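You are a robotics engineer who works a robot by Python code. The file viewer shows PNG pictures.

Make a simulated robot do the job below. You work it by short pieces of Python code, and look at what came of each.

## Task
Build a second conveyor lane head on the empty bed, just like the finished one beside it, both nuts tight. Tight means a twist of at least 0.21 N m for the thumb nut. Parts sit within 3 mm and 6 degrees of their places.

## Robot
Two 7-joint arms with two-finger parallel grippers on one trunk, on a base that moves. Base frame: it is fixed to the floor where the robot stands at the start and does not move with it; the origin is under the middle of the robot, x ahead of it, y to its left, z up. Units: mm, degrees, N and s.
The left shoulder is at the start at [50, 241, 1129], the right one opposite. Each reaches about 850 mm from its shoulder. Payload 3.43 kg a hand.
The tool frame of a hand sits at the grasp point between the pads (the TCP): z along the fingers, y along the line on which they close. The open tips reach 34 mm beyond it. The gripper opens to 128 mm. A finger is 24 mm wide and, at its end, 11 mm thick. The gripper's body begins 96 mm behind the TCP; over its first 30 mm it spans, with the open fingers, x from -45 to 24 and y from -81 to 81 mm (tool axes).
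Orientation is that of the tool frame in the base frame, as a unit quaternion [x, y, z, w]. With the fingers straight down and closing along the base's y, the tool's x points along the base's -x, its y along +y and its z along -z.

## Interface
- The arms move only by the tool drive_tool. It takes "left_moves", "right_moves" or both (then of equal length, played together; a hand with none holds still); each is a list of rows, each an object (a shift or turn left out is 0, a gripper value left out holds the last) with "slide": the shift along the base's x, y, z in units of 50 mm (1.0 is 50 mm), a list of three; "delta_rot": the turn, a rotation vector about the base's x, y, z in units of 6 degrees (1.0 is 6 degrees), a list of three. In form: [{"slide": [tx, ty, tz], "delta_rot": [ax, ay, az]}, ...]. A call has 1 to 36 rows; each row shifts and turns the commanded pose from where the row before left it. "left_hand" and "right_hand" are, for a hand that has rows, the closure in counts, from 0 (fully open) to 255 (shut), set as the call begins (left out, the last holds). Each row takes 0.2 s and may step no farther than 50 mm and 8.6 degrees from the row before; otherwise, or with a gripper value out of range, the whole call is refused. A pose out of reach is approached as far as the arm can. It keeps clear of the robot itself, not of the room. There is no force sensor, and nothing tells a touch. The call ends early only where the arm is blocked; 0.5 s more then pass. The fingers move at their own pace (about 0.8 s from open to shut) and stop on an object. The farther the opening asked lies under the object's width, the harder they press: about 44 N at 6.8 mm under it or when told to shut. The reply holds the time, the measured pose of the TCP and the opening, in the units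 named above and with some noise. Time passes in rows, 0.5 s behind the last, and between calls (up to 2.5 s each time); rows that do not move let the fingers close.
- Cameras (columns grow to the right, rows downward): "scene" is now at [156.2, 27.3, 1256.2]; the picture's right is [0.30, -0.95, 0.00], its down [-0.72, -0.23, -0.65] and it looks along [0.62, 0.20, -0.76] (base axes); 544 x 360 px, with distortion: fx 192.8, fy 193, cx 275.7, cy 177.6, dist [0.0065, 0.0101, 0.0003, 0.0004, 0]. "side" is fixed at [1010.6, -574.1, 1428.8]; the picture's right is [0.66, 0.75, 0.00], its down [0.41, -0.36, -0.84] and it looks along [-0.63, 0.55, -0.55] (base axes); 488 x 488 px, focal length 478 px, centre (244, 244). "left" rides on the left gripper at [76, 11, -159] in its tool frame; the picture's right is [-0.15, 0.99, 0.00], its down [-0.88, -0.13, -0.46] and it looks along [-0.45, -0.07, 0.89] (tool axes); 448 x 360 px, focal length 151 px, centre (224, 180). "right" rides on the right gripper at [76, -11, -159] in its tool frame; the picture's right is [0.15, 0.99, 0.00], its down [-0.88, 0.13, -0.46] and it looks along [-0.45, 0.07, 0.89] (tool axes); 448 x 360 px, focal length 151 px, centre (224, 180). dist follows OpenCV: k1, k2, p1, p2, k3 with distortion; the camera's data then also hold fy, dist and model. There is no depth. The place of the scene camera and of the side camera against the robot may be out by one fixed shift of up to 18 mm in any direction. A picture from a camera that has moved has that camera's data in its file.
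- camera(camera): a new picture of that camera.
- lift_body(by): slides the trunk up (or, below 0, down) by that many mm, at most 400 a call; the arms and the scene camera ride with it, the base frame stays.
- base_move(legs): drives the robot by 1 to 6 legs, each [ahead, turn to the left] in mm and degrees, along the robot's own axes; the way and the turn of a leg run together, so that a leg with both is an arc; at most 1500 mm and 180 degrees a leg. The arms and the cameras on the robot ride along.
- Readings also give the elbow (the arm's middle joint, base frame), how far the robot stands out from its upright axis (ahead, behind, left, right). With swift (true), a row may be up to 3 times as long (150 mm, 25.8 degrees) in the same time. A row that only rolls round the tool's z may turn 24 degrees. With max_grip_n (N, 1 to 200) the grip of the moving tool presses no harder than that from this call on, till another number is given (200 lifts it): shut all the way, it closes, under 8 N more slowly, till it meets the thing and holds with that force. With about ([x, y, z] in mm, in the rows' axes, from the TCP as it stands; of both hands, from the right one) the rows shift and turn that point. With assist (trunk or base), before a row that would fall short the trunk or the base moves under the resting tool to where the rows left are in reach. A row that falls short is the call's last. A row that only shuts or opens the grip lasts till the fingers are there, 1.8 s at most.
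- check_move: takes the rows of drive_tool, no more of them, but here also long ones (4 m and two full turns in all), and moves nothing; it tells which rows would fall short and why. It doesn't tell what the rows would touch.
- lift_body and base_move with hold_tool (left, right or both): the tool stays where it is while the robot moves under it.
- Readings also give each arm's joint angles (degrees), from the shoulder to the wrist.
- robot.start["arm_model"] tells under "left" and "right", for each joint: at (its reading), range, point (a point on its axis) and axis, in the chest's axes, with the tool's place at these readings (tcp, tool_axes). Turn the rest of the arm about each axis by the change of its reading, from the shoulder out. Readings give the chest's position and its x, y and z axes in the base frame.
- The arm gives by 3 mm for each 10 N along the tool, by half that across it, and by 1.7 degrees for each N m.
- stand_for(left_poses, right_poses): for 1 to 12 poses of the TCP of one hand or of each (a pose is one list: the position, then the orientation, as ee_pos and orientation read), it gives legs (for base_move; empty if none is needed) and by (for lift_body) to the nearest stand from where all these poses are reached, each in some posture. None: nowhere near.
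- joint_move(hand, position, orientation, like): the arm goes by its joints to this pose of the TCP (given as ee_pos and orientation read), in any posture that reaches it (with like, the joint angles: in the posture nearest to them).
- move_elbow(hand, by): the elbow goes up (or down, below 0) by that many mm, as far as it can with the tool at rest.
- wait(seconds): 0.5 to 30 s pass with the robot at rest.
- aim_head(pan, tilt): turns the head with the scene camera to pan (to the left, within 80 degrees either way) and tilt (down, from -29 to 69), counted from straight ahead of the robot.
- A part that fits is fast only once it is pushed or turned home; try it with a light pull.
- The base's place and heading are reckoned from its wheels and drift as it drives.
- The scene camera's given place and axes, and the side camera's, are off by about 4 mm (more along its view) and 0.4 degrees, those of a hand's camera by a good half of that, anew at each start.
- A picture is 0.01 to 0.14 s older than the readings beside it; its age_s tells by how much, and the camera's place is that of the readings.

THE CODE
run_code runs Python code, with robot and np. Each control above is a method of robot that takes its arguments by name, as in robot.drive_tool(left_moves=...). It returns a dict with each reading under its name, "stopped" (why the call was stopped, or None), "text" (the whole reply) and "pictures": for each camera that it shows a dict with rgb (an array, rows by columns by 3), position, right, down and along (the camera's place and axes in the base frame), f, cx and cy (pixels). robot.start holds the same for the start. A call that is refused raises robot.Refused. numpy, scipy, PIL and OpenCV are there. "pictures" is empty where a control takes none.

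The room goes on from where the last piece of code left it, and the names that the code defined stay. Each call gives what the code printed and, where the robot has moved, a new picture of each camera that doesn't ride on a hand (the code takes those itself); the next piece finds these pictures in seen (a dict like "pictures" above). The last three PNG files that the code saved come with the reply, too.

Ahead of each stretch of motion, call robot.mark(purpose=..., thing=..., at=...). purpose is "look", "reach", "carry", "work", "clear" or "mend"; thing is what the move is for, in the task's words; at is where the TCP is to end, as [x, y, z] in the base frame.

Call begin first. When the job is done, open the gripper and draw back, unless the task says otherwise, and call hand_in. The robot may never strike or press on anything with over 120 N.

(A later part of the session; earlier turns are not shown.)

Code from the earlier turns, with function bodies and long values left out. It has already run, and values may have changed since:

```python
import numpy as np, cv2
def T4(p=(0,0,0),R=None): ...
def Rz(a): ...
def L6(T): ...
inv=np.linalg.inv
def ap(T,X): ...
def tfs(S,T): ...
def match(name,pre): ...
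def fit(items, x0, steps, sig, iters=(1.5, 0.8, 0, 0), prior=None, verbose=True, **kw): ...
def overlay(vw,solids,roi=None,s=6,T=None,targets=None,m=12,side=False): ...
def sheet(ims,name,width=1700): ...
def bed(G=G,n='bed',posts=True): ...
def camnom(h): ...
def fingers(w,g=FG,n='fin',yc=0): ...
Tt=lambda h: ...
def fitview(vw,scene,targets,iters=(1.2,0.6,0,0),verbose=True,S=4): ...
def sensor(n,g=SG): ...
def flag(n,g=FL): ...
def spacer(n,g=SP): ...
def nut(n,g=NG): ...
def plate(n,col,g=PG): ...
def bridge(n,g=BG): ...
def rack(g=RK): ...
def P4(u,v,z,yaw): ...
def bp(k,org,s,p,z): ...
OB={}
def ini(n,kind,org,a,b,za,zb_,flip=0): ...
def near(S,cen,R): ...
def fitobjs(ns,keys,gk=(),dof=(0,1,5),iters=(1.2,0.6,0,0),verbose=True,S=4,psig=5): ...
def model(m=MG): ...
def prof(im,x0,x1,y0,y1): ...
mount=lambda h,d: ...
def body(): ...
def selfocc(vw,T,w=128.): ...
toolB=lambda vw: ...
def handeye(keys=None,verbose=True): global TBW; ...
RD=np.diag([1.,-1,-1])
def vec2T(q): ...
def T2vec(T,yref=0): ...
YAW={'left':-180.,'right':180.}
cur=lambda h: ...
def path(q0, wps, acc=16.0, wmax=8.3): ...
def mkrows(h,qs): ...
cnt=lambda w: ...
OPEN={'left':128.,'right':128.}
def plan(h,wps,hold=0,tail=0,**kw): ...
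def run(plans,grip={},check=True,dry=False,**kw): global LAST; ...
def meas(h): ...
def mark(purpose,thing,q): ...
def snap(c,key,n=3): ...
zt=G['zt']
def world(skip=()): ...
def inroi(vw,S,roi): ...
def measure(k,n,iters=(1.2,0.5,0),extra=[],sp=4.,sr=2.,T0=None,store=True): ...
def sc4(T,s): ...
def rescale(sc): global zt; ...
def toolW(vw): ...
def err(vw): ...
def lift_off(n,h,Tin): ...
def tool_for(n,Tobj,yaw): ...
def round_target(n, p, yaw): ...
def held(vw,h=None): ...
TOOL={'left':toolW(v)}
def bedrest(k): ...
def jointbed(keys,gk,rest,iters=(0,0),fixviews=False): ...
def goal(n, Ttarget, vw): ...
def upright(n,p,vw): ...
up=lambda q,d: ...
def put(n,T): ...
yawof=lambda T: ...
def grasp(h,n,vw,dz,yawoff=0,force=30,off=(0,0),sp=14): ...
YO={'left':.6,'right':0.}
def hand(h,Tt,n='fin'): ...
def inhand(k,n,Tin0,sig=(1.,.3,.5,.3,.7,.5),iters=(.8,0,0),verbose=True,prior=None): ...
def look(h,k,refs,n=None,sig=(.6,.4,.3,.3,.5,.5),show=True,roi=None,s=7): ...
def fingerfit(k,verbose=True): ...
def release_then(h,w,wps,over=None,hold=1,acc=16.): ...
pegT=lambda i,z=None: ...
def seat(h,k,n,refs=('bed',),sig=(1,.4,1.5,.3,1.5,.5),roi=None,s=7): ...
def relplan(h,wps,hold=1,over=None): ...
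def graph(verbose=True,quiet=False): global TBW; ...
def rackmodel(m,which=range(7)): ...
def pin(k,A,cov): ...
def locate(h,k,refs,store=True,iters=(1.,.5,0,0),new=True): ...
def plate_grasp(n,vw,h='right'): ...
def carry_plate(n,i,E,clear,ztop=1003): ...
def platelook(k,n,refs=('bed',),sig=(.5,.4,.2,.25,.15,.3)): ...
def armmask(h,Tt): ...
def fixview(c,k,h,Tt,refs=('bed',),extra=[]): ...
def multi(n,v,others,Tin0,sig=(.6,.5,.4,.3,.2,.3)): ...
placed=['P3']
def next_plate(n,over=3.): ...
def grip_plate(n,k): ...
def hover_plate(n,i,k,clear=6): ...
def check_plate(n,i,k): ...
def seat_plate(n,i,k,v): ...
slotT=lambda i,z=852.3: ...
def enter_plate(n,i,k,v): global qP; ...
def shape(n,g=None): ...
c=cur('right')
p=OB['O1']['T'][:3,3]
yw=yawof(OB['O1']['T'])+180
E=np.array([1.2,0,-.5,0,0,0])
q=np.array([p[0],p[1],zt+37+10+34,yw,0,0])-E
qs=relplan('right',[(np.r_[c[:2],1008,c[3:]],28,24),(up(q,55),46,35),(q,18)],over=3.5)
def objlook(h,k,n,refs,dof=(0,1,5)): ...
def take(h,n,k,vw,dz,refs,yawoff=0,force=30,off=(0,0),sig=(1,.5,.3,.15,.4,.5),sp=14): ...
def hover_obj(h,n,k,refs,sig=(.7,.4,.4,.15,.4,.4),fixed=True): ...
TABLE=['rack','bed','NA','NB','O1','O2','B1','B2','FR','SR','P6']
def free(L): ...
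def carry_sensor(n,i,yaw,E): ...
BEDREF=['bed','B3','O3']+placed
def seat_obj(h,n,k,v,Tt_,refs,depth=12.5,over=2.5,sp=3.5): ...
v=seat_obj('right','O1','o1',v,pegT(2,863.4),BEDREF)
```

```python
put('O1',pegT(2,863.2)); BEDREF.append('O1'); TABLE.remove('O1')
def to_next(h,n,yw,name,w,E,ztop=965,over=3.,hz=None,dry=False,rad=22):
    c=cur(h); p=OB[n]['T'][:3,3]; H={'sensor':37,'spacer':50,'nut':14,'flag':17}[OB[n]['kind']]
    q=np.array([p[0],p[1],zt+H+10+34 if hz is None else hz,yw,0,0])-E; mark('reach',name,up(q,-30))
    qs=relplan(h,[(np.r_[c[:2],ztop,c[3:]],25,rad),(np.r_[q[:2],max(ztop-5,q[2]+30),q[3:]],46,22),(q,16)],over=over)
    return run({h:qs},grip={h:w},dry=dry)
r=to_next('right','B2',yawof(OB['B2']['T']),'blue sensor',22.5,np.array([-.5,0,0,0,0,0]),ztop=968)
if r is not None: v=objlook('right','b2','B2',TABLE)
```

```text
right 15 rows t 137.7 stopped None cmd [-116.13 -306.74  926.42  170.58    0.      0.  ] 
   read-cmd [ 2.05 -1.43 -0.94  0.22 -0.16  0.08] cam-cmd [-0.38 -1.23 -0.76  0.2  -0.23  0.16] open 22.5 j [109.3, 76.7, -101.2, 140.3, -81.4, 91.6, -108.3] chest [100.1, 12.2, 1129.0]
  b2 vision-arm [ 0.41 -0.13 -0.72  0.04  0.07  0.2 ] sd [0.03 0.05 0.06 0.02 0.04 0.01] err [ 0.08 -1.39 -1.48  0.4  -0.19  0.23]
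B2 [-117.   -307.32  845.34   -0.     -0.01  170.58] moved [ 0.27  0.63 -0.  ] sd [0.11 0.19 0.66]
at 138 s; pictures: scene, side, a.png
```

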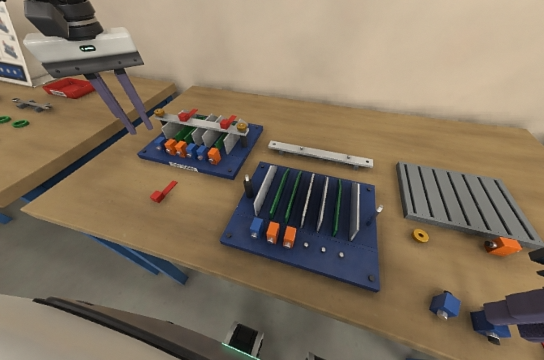

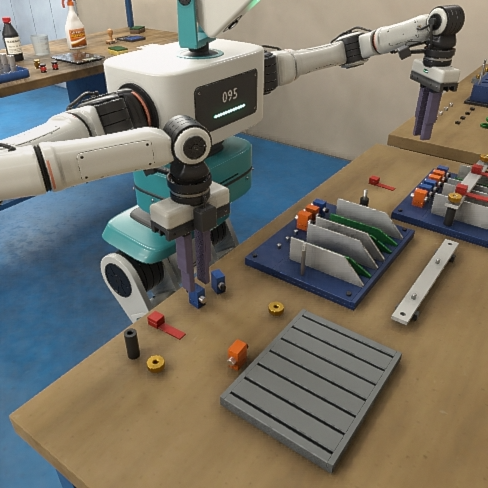

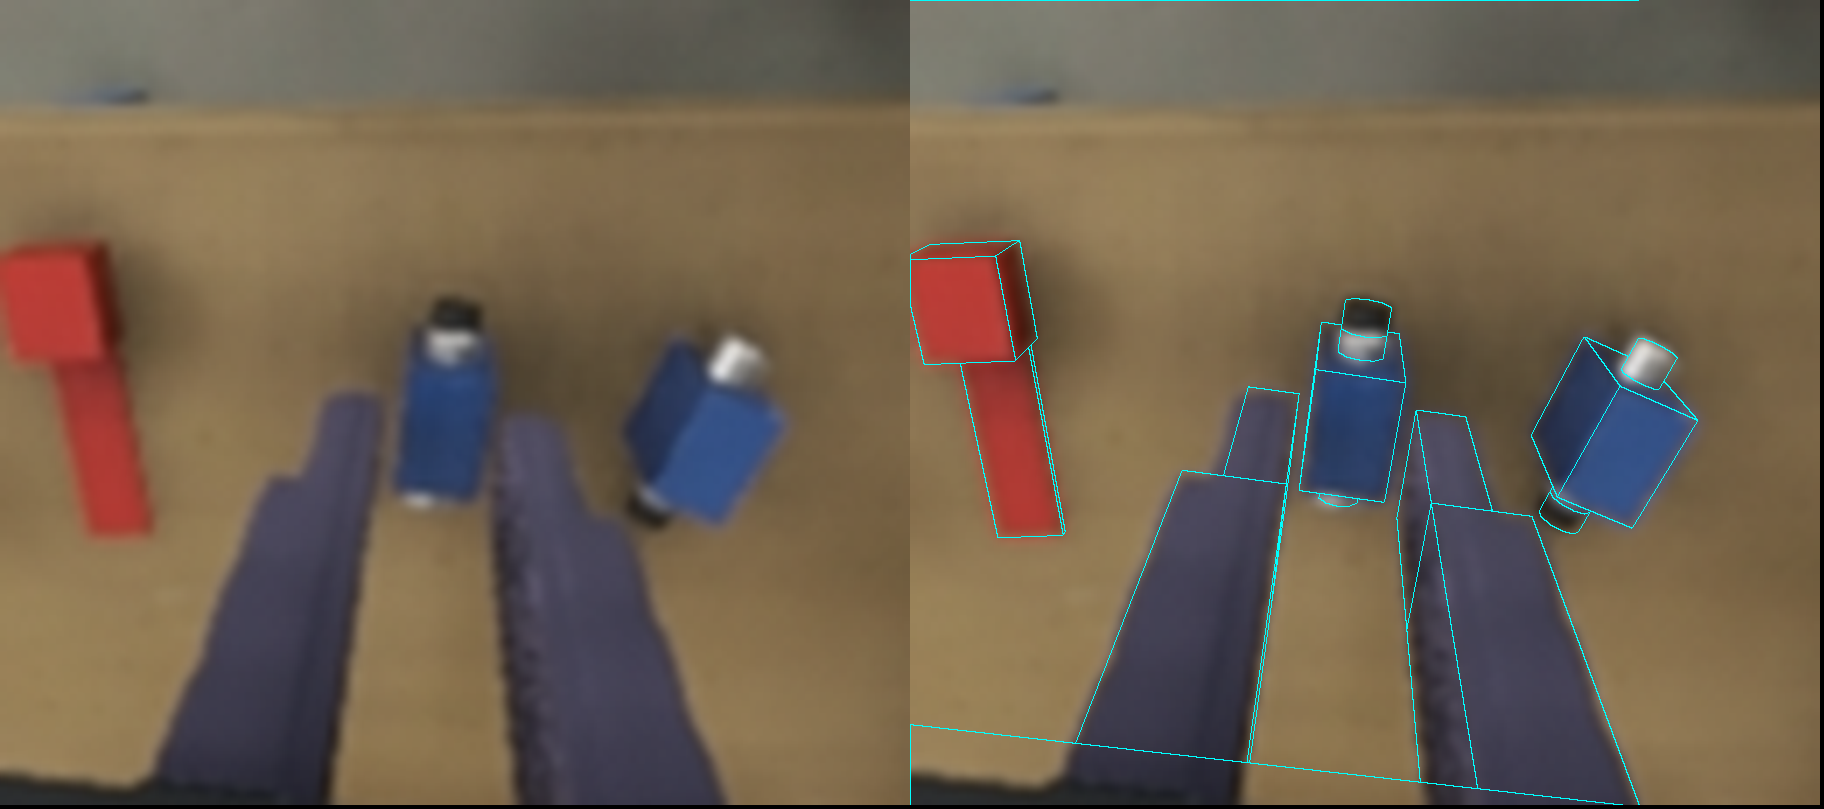

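```python
def take(h,n,k,vw,dz,refs,yawoff=0,force=30,off=(0,0),sig=(1,.5,.3,.15,.4,.5),sp=12,w=None):
    T=OB[n]['T']; rnd=OB[n]['kind'] in('nut','spacer'); yw=yawof(T)+yawoff
    yw=YAW[h]+(yw-YAW[h]+180)%360-180 if not rnd else T2vec(toolW(vw),YAW[h])[3]
    p=ap(T,[off[0],off[1],0])-(Rz(yw)@RD)@[0,YO[h],0]; tgt=np.array([p[0],p[1],T[2,3]+dz+34,yw,0,0]); E=err(vw)
    r=run({h:plan(h,[(tgt-E,sp)],acc=8 if w else 16)},grip={h:w} if w else {})
    if r is None or r['stopped']: raise RuntimeError('stopped')
    r=run({h:plan(h,[],hold=1)},grip={h:0},max_grip_n=force)
    v=locate(h,k,[m for m in refs if m!=n],store=False)
    Tin=inv(toolW(v))@T; print('  expected',Tin[:3,3],L6(T4(R=RD)@Tin)[3:])
    if not rnd:
        a=yawof(T4(R=RD)@Tin); a0=round(a/90)*90; c0=ap(inv(Tin),[0,0,Tin[2,3]]); Tin=Tin@T4(c0)@T4(R=Rz(a0-a))@T4(-c0)
    Tin[1,3]=YO[h]
    lift_off(n,h,Tin); Tin=inhand(k,n,Tin,sig=sig); OB[n]['Tin']=Tin; TOOL[h]=toolW(v)
    return v
v=take('right','B2','b2b',v,14,TABLE,w=29); assert 15<OPEN['right']<19
r=carry_sensor('B2',3,0,np.array([.8,-.5,0,0,0,0]))
if r is not None: v=hover_obj('right','B2','b2',BEDREF); print(pegT(3)[:3,3])
```

```text
right 5 rows t 139.2 stopped None cmd [-117.18 -306.52  894.82  170.17    0.19   -0.23] 
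   read-cmd [-0.06 -1.47  0.46  0.17 -0.22 -0.18] cam-cmd [-0.13 -1.28 -0.27  0.18 -0.25 -0.13] open 29.4 j [111.5, 77.0, -110.0, 141.5, -86.7, 86.7, -107.4] chest [100.5, 11.2, 1125.1]
right 1 rows t 140.1 stopped None cmd [-117.18 -306.52  894.82  170.17    0.19   -0.23] 
   read-cmd [ 0.06 -1.39  0.36  0.17 -0.22 -0.18] cam-cmd [-0.03 -1.21 -0.28  0.18 -0.25 -0.12] open 16.7 j [111.4, 77.0, -110.0, 141.5, -86.7, 86.7, -107.4] chest [100.5, 11.3, 1125.1]
  b2b vision-arm [-0.5   0.05 -0.36 -0.03  0.17  0.11] sd [0.03 0.04 0.05 0.02 0.05 0.01] err [-0.4  -1.14 -0.64  0.29 -0.28  0.06]
  expected [-0.35  0.48 48.84] [-0.06 -0.19  0.11]
 fit [ 0.15  0.21  0.09  0.02 -0.02 -0.33] sd [0.15 0.11 0.28 0.15 0.37 0.37] last 0.06 [(2.7, 541)]
 in hand B2 [-0.19  0.38 48.74] rot [-0.04 -0.21 -0.33]
right 26 rows t 145.7 stopped None cmd [-81.88 -16.21 927.04   0.33   0.     0.  ] 
   read-cmd [ 1.51 -0.75  0.46  0.36  0.06 -0.07] cam-cmd [ 2.55 -0.99  0.9   0.39 -0.05 -0.06] open 16.7 j [128.7, 5.5, -116.0, 112.6, -57.6, 59.6, 87.6] chest [100.3, 10.6, 1122.9]
  b2c vision-arm [-0.2   0.08  0.22 -0.17 -0.07 -0.04] sd [0.02 0.01 0.03 0.01 0.01 0.01] err [ 2.3  -0.78  1.12  0.35 -0.21 -0.13]
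 fit [-0.31 -0.53 -0.33 -0.02  0.2  -0.23] sd [0.08 0.08 0.15 0.14 0.26 0.23] last 0.05 [(2.8, 541), (3.9, 257), (3.5, 339)]
  multi: in hand [-0.57  0.91 49.07] [-0.06 -0.   -0.55] at [-80.04 -18.1  879.1   -0.28  -0.13   0.12]
[-81.45 -17.06 863.8 ]
at 146 s; pictures: scene, side, a.png
```

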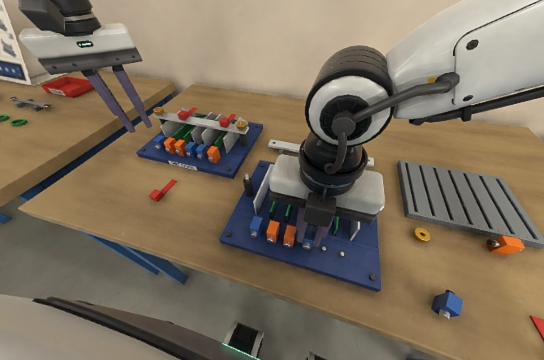

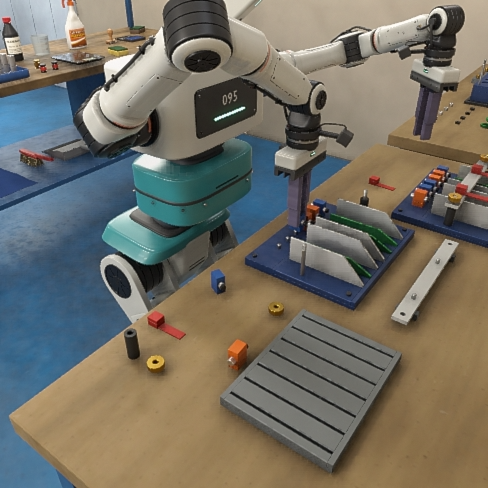

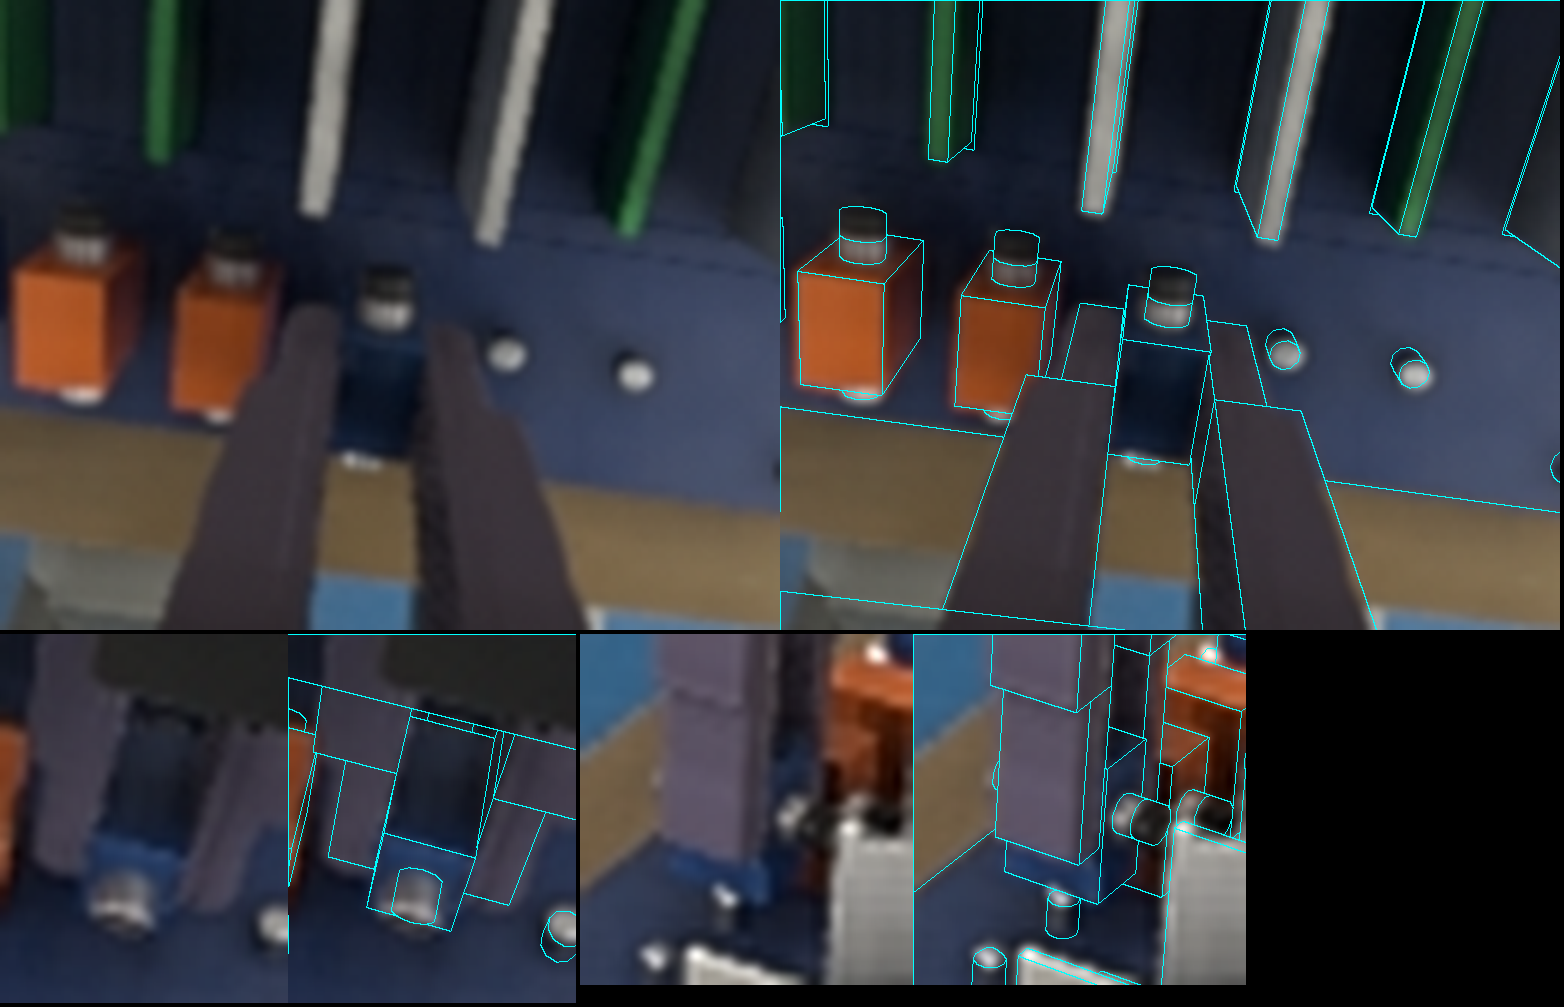

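```python
OB['B2']['Tin'][1,3]=.7
v=seat_obj('right','B2','b2',v,pegT(3,863.6),BEDREF)
```

```text
corr [ -1.3    0.6  -15.49  -0.12   0.11   0.06]
right 6 rows t 147.1 stopped None cmd [-83.18 -15.62 909.05   0.2    0.11   0.06] 
   read-cmd [ 0.98 -1.66  3.86 -0.1  -0.15 -0.  ] cam-cmd [ 1.98 -2.79  4.3  -0.02 -0.17  0.02] open 16.7 j [127.4, 4.3, -117.4, 112.9, -59.2, 57.7, 89.1] chest [100.2, 10.4, 1123.1]
  b2f vision-arm [ 1.08  1.53 -0.42  0.44  0.01 -0.09] sd [0.03 0.03 0.06 0.02 0.03 0.01] err [ 3.06 -1.6   3.88 -0.11  0.27  0.04]
  no-slip [-80.77 -17.6  863.85   0.31   0.1   -0.46] seen [-81.14 -17.8  863.65   0.27   0.35  -0.72] target [-81.45 -17.06 863.6 ]
at 147 s; pictures: scene, side, a.png
```

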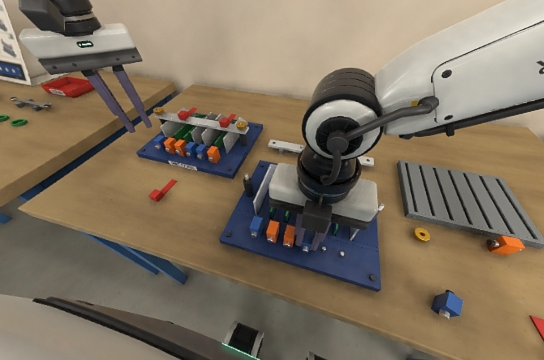

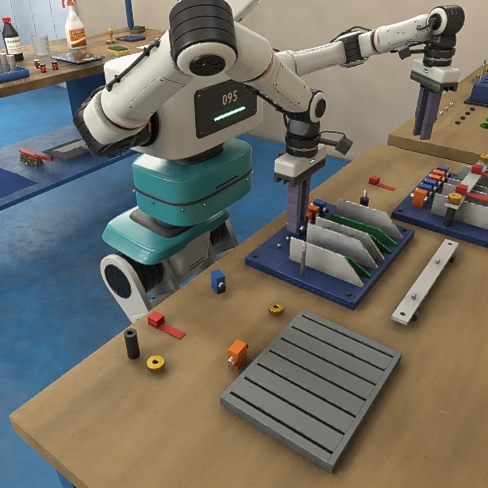

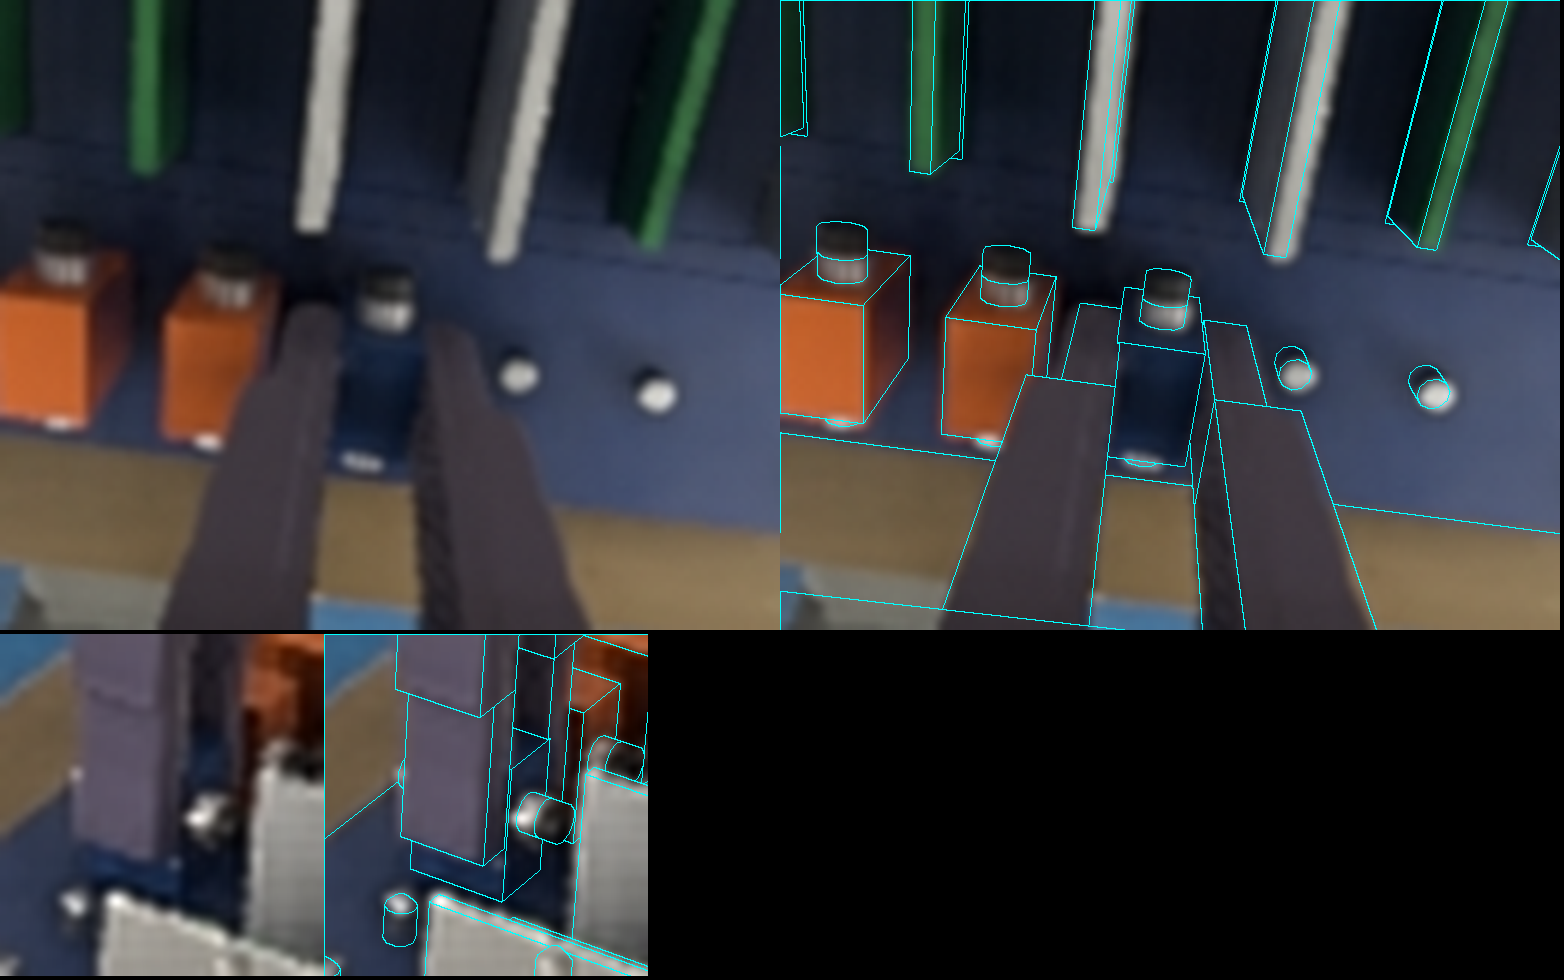

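```python
put('B2',pegT(3,863.2)); BEDREF.append('B2'); TABLE.remove('B2')
r=to_next('right','B1',yawof(OB['B1']['T']),'blue sensor',22.5,np.array([1.,-.5,0,0,0,0]),ztop=968,over=3.5)
assert r is not None and not r['stopped']
v=objlook('right','b1','B1',TABLE)
```

```text
right 13 rows t 150.2 stopped None cmd [-112.6  -250.73  926.42  -24.21    0.      0.  ] 
   read-cmd [ 1.02 -0.26 -1.79 -0.25  0.1   0.13] cam-cmd [ 1.46 -1.34 -0.28 -0.16  0.09  0.18] open 22.8 j [131.1, 59.2, -123.9, 140.1, -74.9, 76.8, 96.7] chest [100.3, 10.7, 1123.3]
  b1 vision-arm [ 0.44  0.57 -1.16 -0.04 -0.   -0.01] sd [0.02 0.03 0.03 0.01 0.02 0.01] err [ 1.9  -0.75 -1.43 -0.17  0.06  0.18]
B1 [-111.64 -251.56  845.4     0.      0.    -24.35] moved [ 0.1  -0.31 -0.14] sd [0.08 0.14 0.41]
at 150 s; pictures: scene, side, a.png
```

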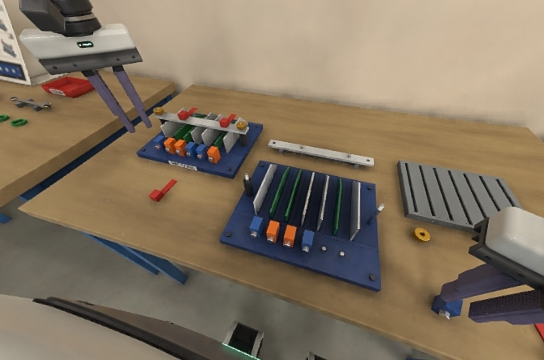

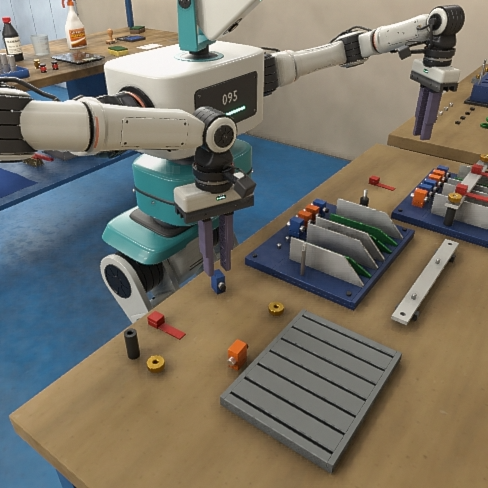

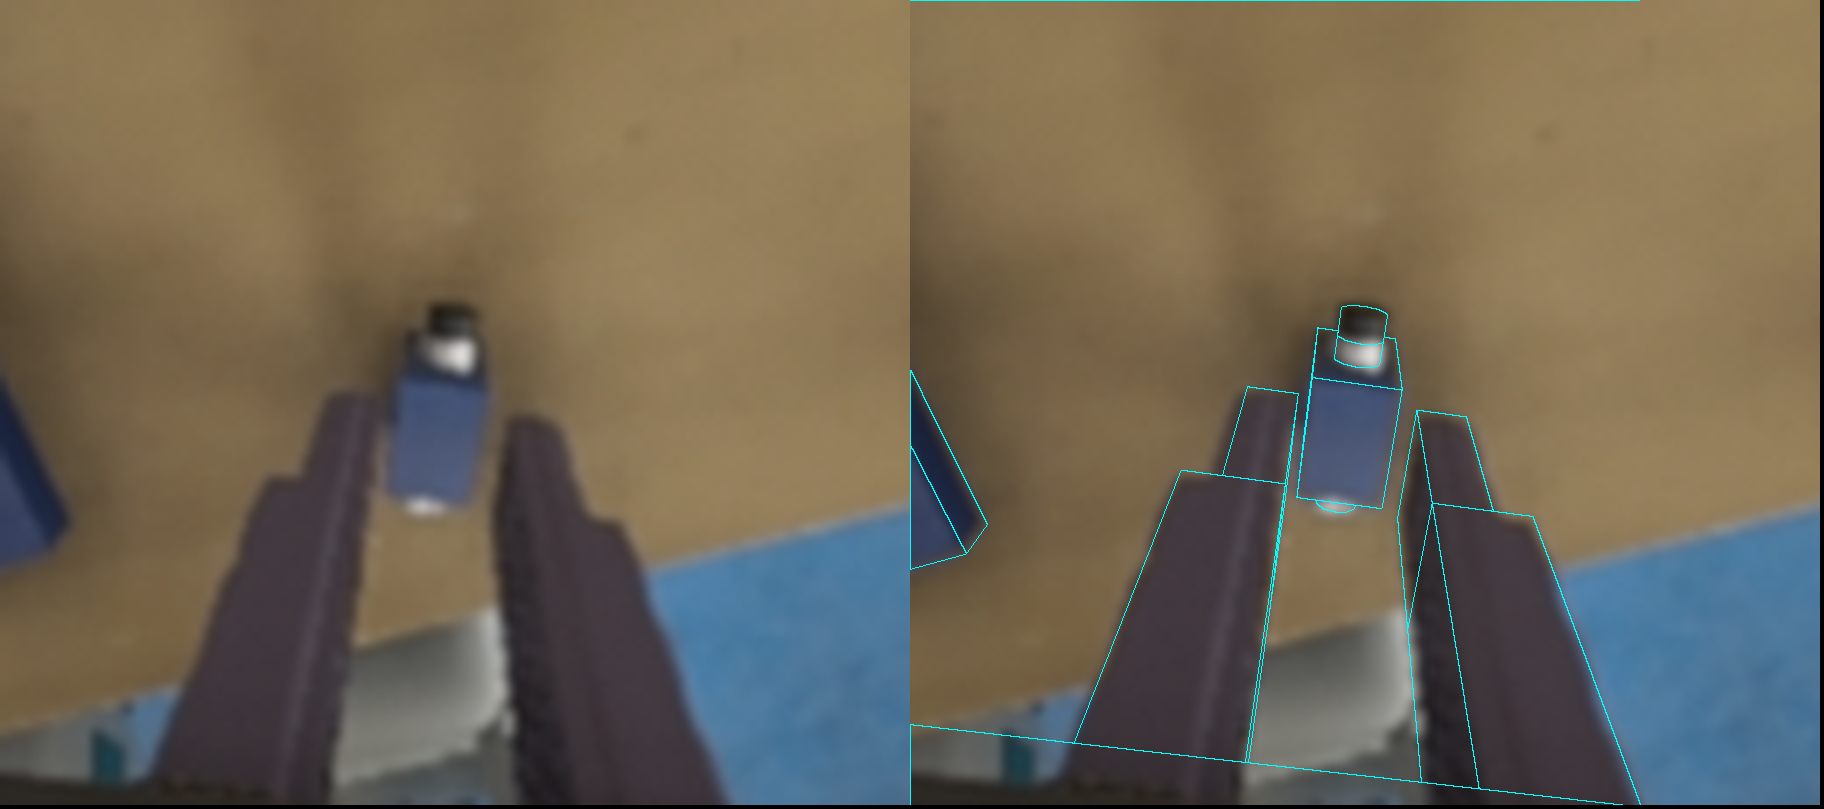

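```python
def carry_sensor(n,i,yaw,E,z0=975,z1=982):
    Tin=OB[n]['Tin']; q=T2vec(pegT(i)@inv(Tin),yaw); q[4:]=0; c=cur('right'); mark('carry','orange sensor' if n[0]=='O' else 'blue sensor',q)
    dy=np.clip(q[3]-c[3],-8,8)
    return run({'right':plan('right',[(np.r_[c[:2],z0,c[3]+dy,0,0],30,35),(np.r_[(q-E)[:2],z1,(q-E)[3:]],46,20),(up(q-E,14.5),16)])})
v=take('right','B1','b1b',v,14,TABLE,w=29); assert 15<OPEN['right']<19
r=carry_sensor('B1',4,0,np.array([2.,-.9,.5,0,0,0]),950,968)
if r is not None: v=hover_obj('right','B1','b1',BEDREF); print(pegT(4)[:3,3])
```

```text
right 5 rows t 152.2 stopped None cmd [-113.29 -250.26  894.83  -24.17   -0.06   -0.18] 
   read-cmd [ 1.46 -1.72  1.2  -0.17  0.15  0.31] cam-cmd [ 1.76 -1.12  0.02 -0.3   0.09  0.31] open 29.0 j [122.7, 59.9, -122.9, 140.9, -82.7, 75.4, 99.2] chest [99.5, 11.3, 1124.9]
right 1 rows t 154.0 stopped None cmd [-113.29 -250.26  894.83  -24.17   -0.06   -0.18] 
   read-cmd [ 1.46 -1.72  1.2  -0.17  0.15  0.31] cam-cmd [ 1.83 -1.09 -0.01 -0.31  0.1   0.28] open 16.8 j [122.7, 59.9, -122.9, 141.0, -82.7, 75.4, 99.2] chest [99.5, 11.3, 1124.9]
  b1b vision-arm [ 0.14 -0.15  0.01  0.03  0.05  0.09] sd [0.02 0.03 0.03 0.01 0.02 0.01] err [ 2.01 -1.26  0.   -0.22  0.12  0.33]
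  expected [-0.17  0.17 49.44] [ 0.01 -0.16  0.05]
 fit [ 0.29 -0.25  0.23  0.01 -0.45 -0.51] sd [0.13 0.08 0.25 0.13 0.29 0.23] last 0.07 [(3.2, 538)]
 in hand B1 [ 0.27  0.84 49.21] rot [ 0.01 -0.62 -0.51]
right 10 rows t 156.5 stopped None cmd [-83.19 -49.41 927.01   0.51   0.     0.  ] 
   read-cmd [ 0.96 -1.28  0.12 -0.17 -0.01  0.4 ] cam-cmd [ 2.04 -0.26 -0.36 -0.17  0.03  0.32] open 16.8 j [118.3, 15.8, -107.6, 117.8, -68.7, 70.2, 92.9] chest [99.9, 10.9, 1123.8]
  b1c vision-arm [-0.69 -0.2   0.7  -0.15 -0.19  0.02] sd [0.02 0.01 0.03 0.01 0.01 0.01] err [ 1.2  -0.34  0.34 -0.15 -0.12  0.13]
 fit [-0.06 -0.14 -0.22 -0.05  0.33 -0.07] sd [0.08 0.06 0.15 0.14 0.23 0.18] last 0.19 [(2.6, 532), (3.6, 263), (4.0, 321)]
  multi: in hand [ 0.1   0.99 49.43] [-0.04 -0.29 -0.59] at [-82.   -50.85 877.93  -0.16  -0.17  -0.22]
[-81.45 -51.17 863.8 ]
at 156 s; pictures: scene, side, a.png
```

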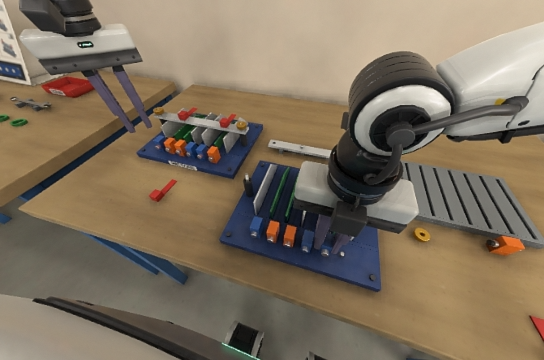

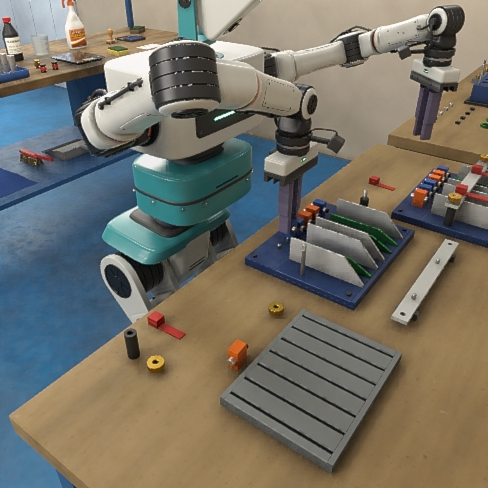

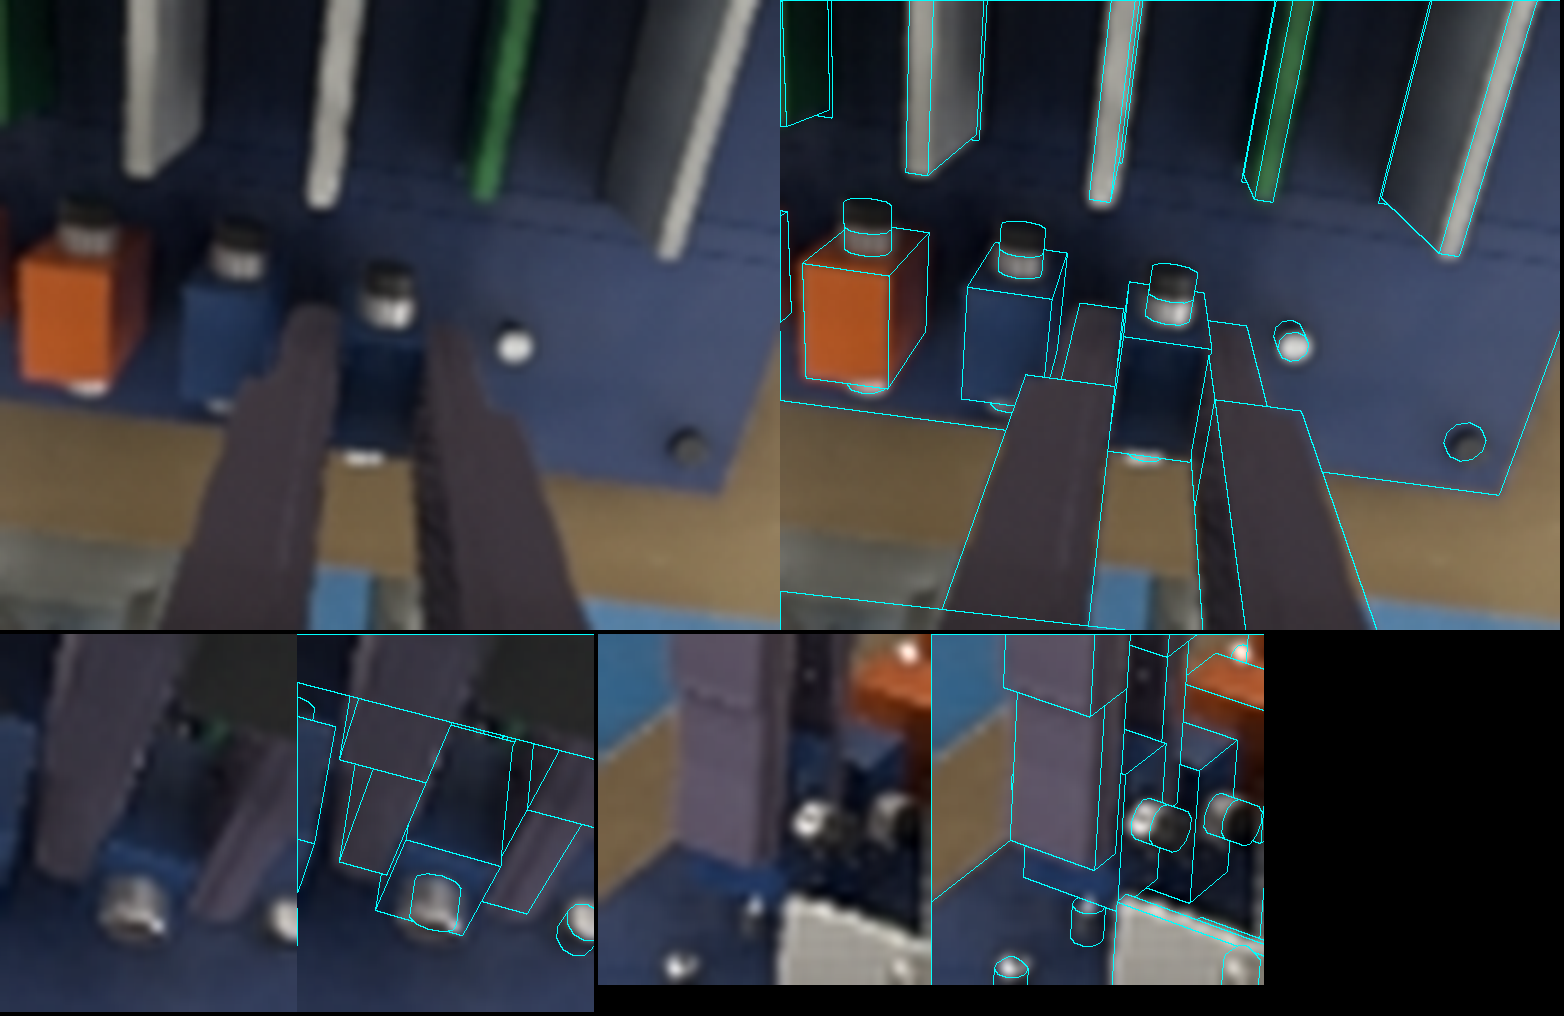

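```python
OB['B1']['Tin'][1,3]=.8
def seat_obj(h,n,k,v,Tt_,refs,depth=12.5,over=2.5,sp=3.5):
    q=goal(n,Tt_,v); c=cur(h); q[4:]=c[4:]-.5*(T2vec(toolW(v),YAW[h])[4:]); print('  corr',q-c); h0=c[2]-q[2]
    r=run({h:plan(h,[(up(q,min(h0-.5,depth)),3,1),(up(q,-over),sp)])})
    v=locate(h,k+'f',refs,store=False,iters=(1.3,.7,.3,0,0)); Tt=toolW(v); Tin=inhand(k+'f',n,OB[n]['Tin'],sig=(.7,.3,1.,.15,.5,.4),iters=(.4,0),verbose=False)
    print('  no-slip',L6(Tt@OB[n]['Tin']),'seen',L6(Tt@Tin),'target',Tt_[:3,3]); s_=snap('side',k+'fd')
    S=world()+tfs(shape(n),Tt_)+hand(h,Tt)
    sheet([overlay(v,S,roi=(160,105,290,210),s=6,side=True),overlay(s_,S,targets=(n+'_',),s=9,side=True,m=8)],'a.png',1900)
    v.z=(Tt@OB[n]['Tin'])[2,3]; return v
v=seat_obj('right','B1','b1',v,pegT(4,863.6),BEDREF)
```

```text
corr [  0.69  -0.64 -14.33   0.22   0.06  -0.06]
right 6 rows t 158.0 stopped None cmd [-82.5  -50.06 910.19   0.73   0.06  -0.06] 
   read-cmd [-0.64 -0.55  2.05 -0.05 -0.11  0.12] cam-cmd [ 1.69 -1.04  3.86 -0.02 -0.06 -0.01] open 16.8 j [117.7, 15.2, -109.6, 118.2, -70.5, 68.0, 93.1] chest [99.6, 10.7, 1123.6]
  b1f vision-arm [-0.    0.57 -0.48 -0.03 -0.09  0.05] sd [0.02 0.01 0.03 0.01 0.01 0.01] err [ 1.62 -0.46  3.38  0.02 -0.08 -0.1 ]
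  no-slip [-80.63 -51.33 864.14  -0.06  -0.46   0.17] seen [-80.8  -51.58 864.16  -0.13  -0.29   0.1 ] target [-81.45 -51.17 863.6 ]
at 158 s; pictures: scene, side, a.png
```

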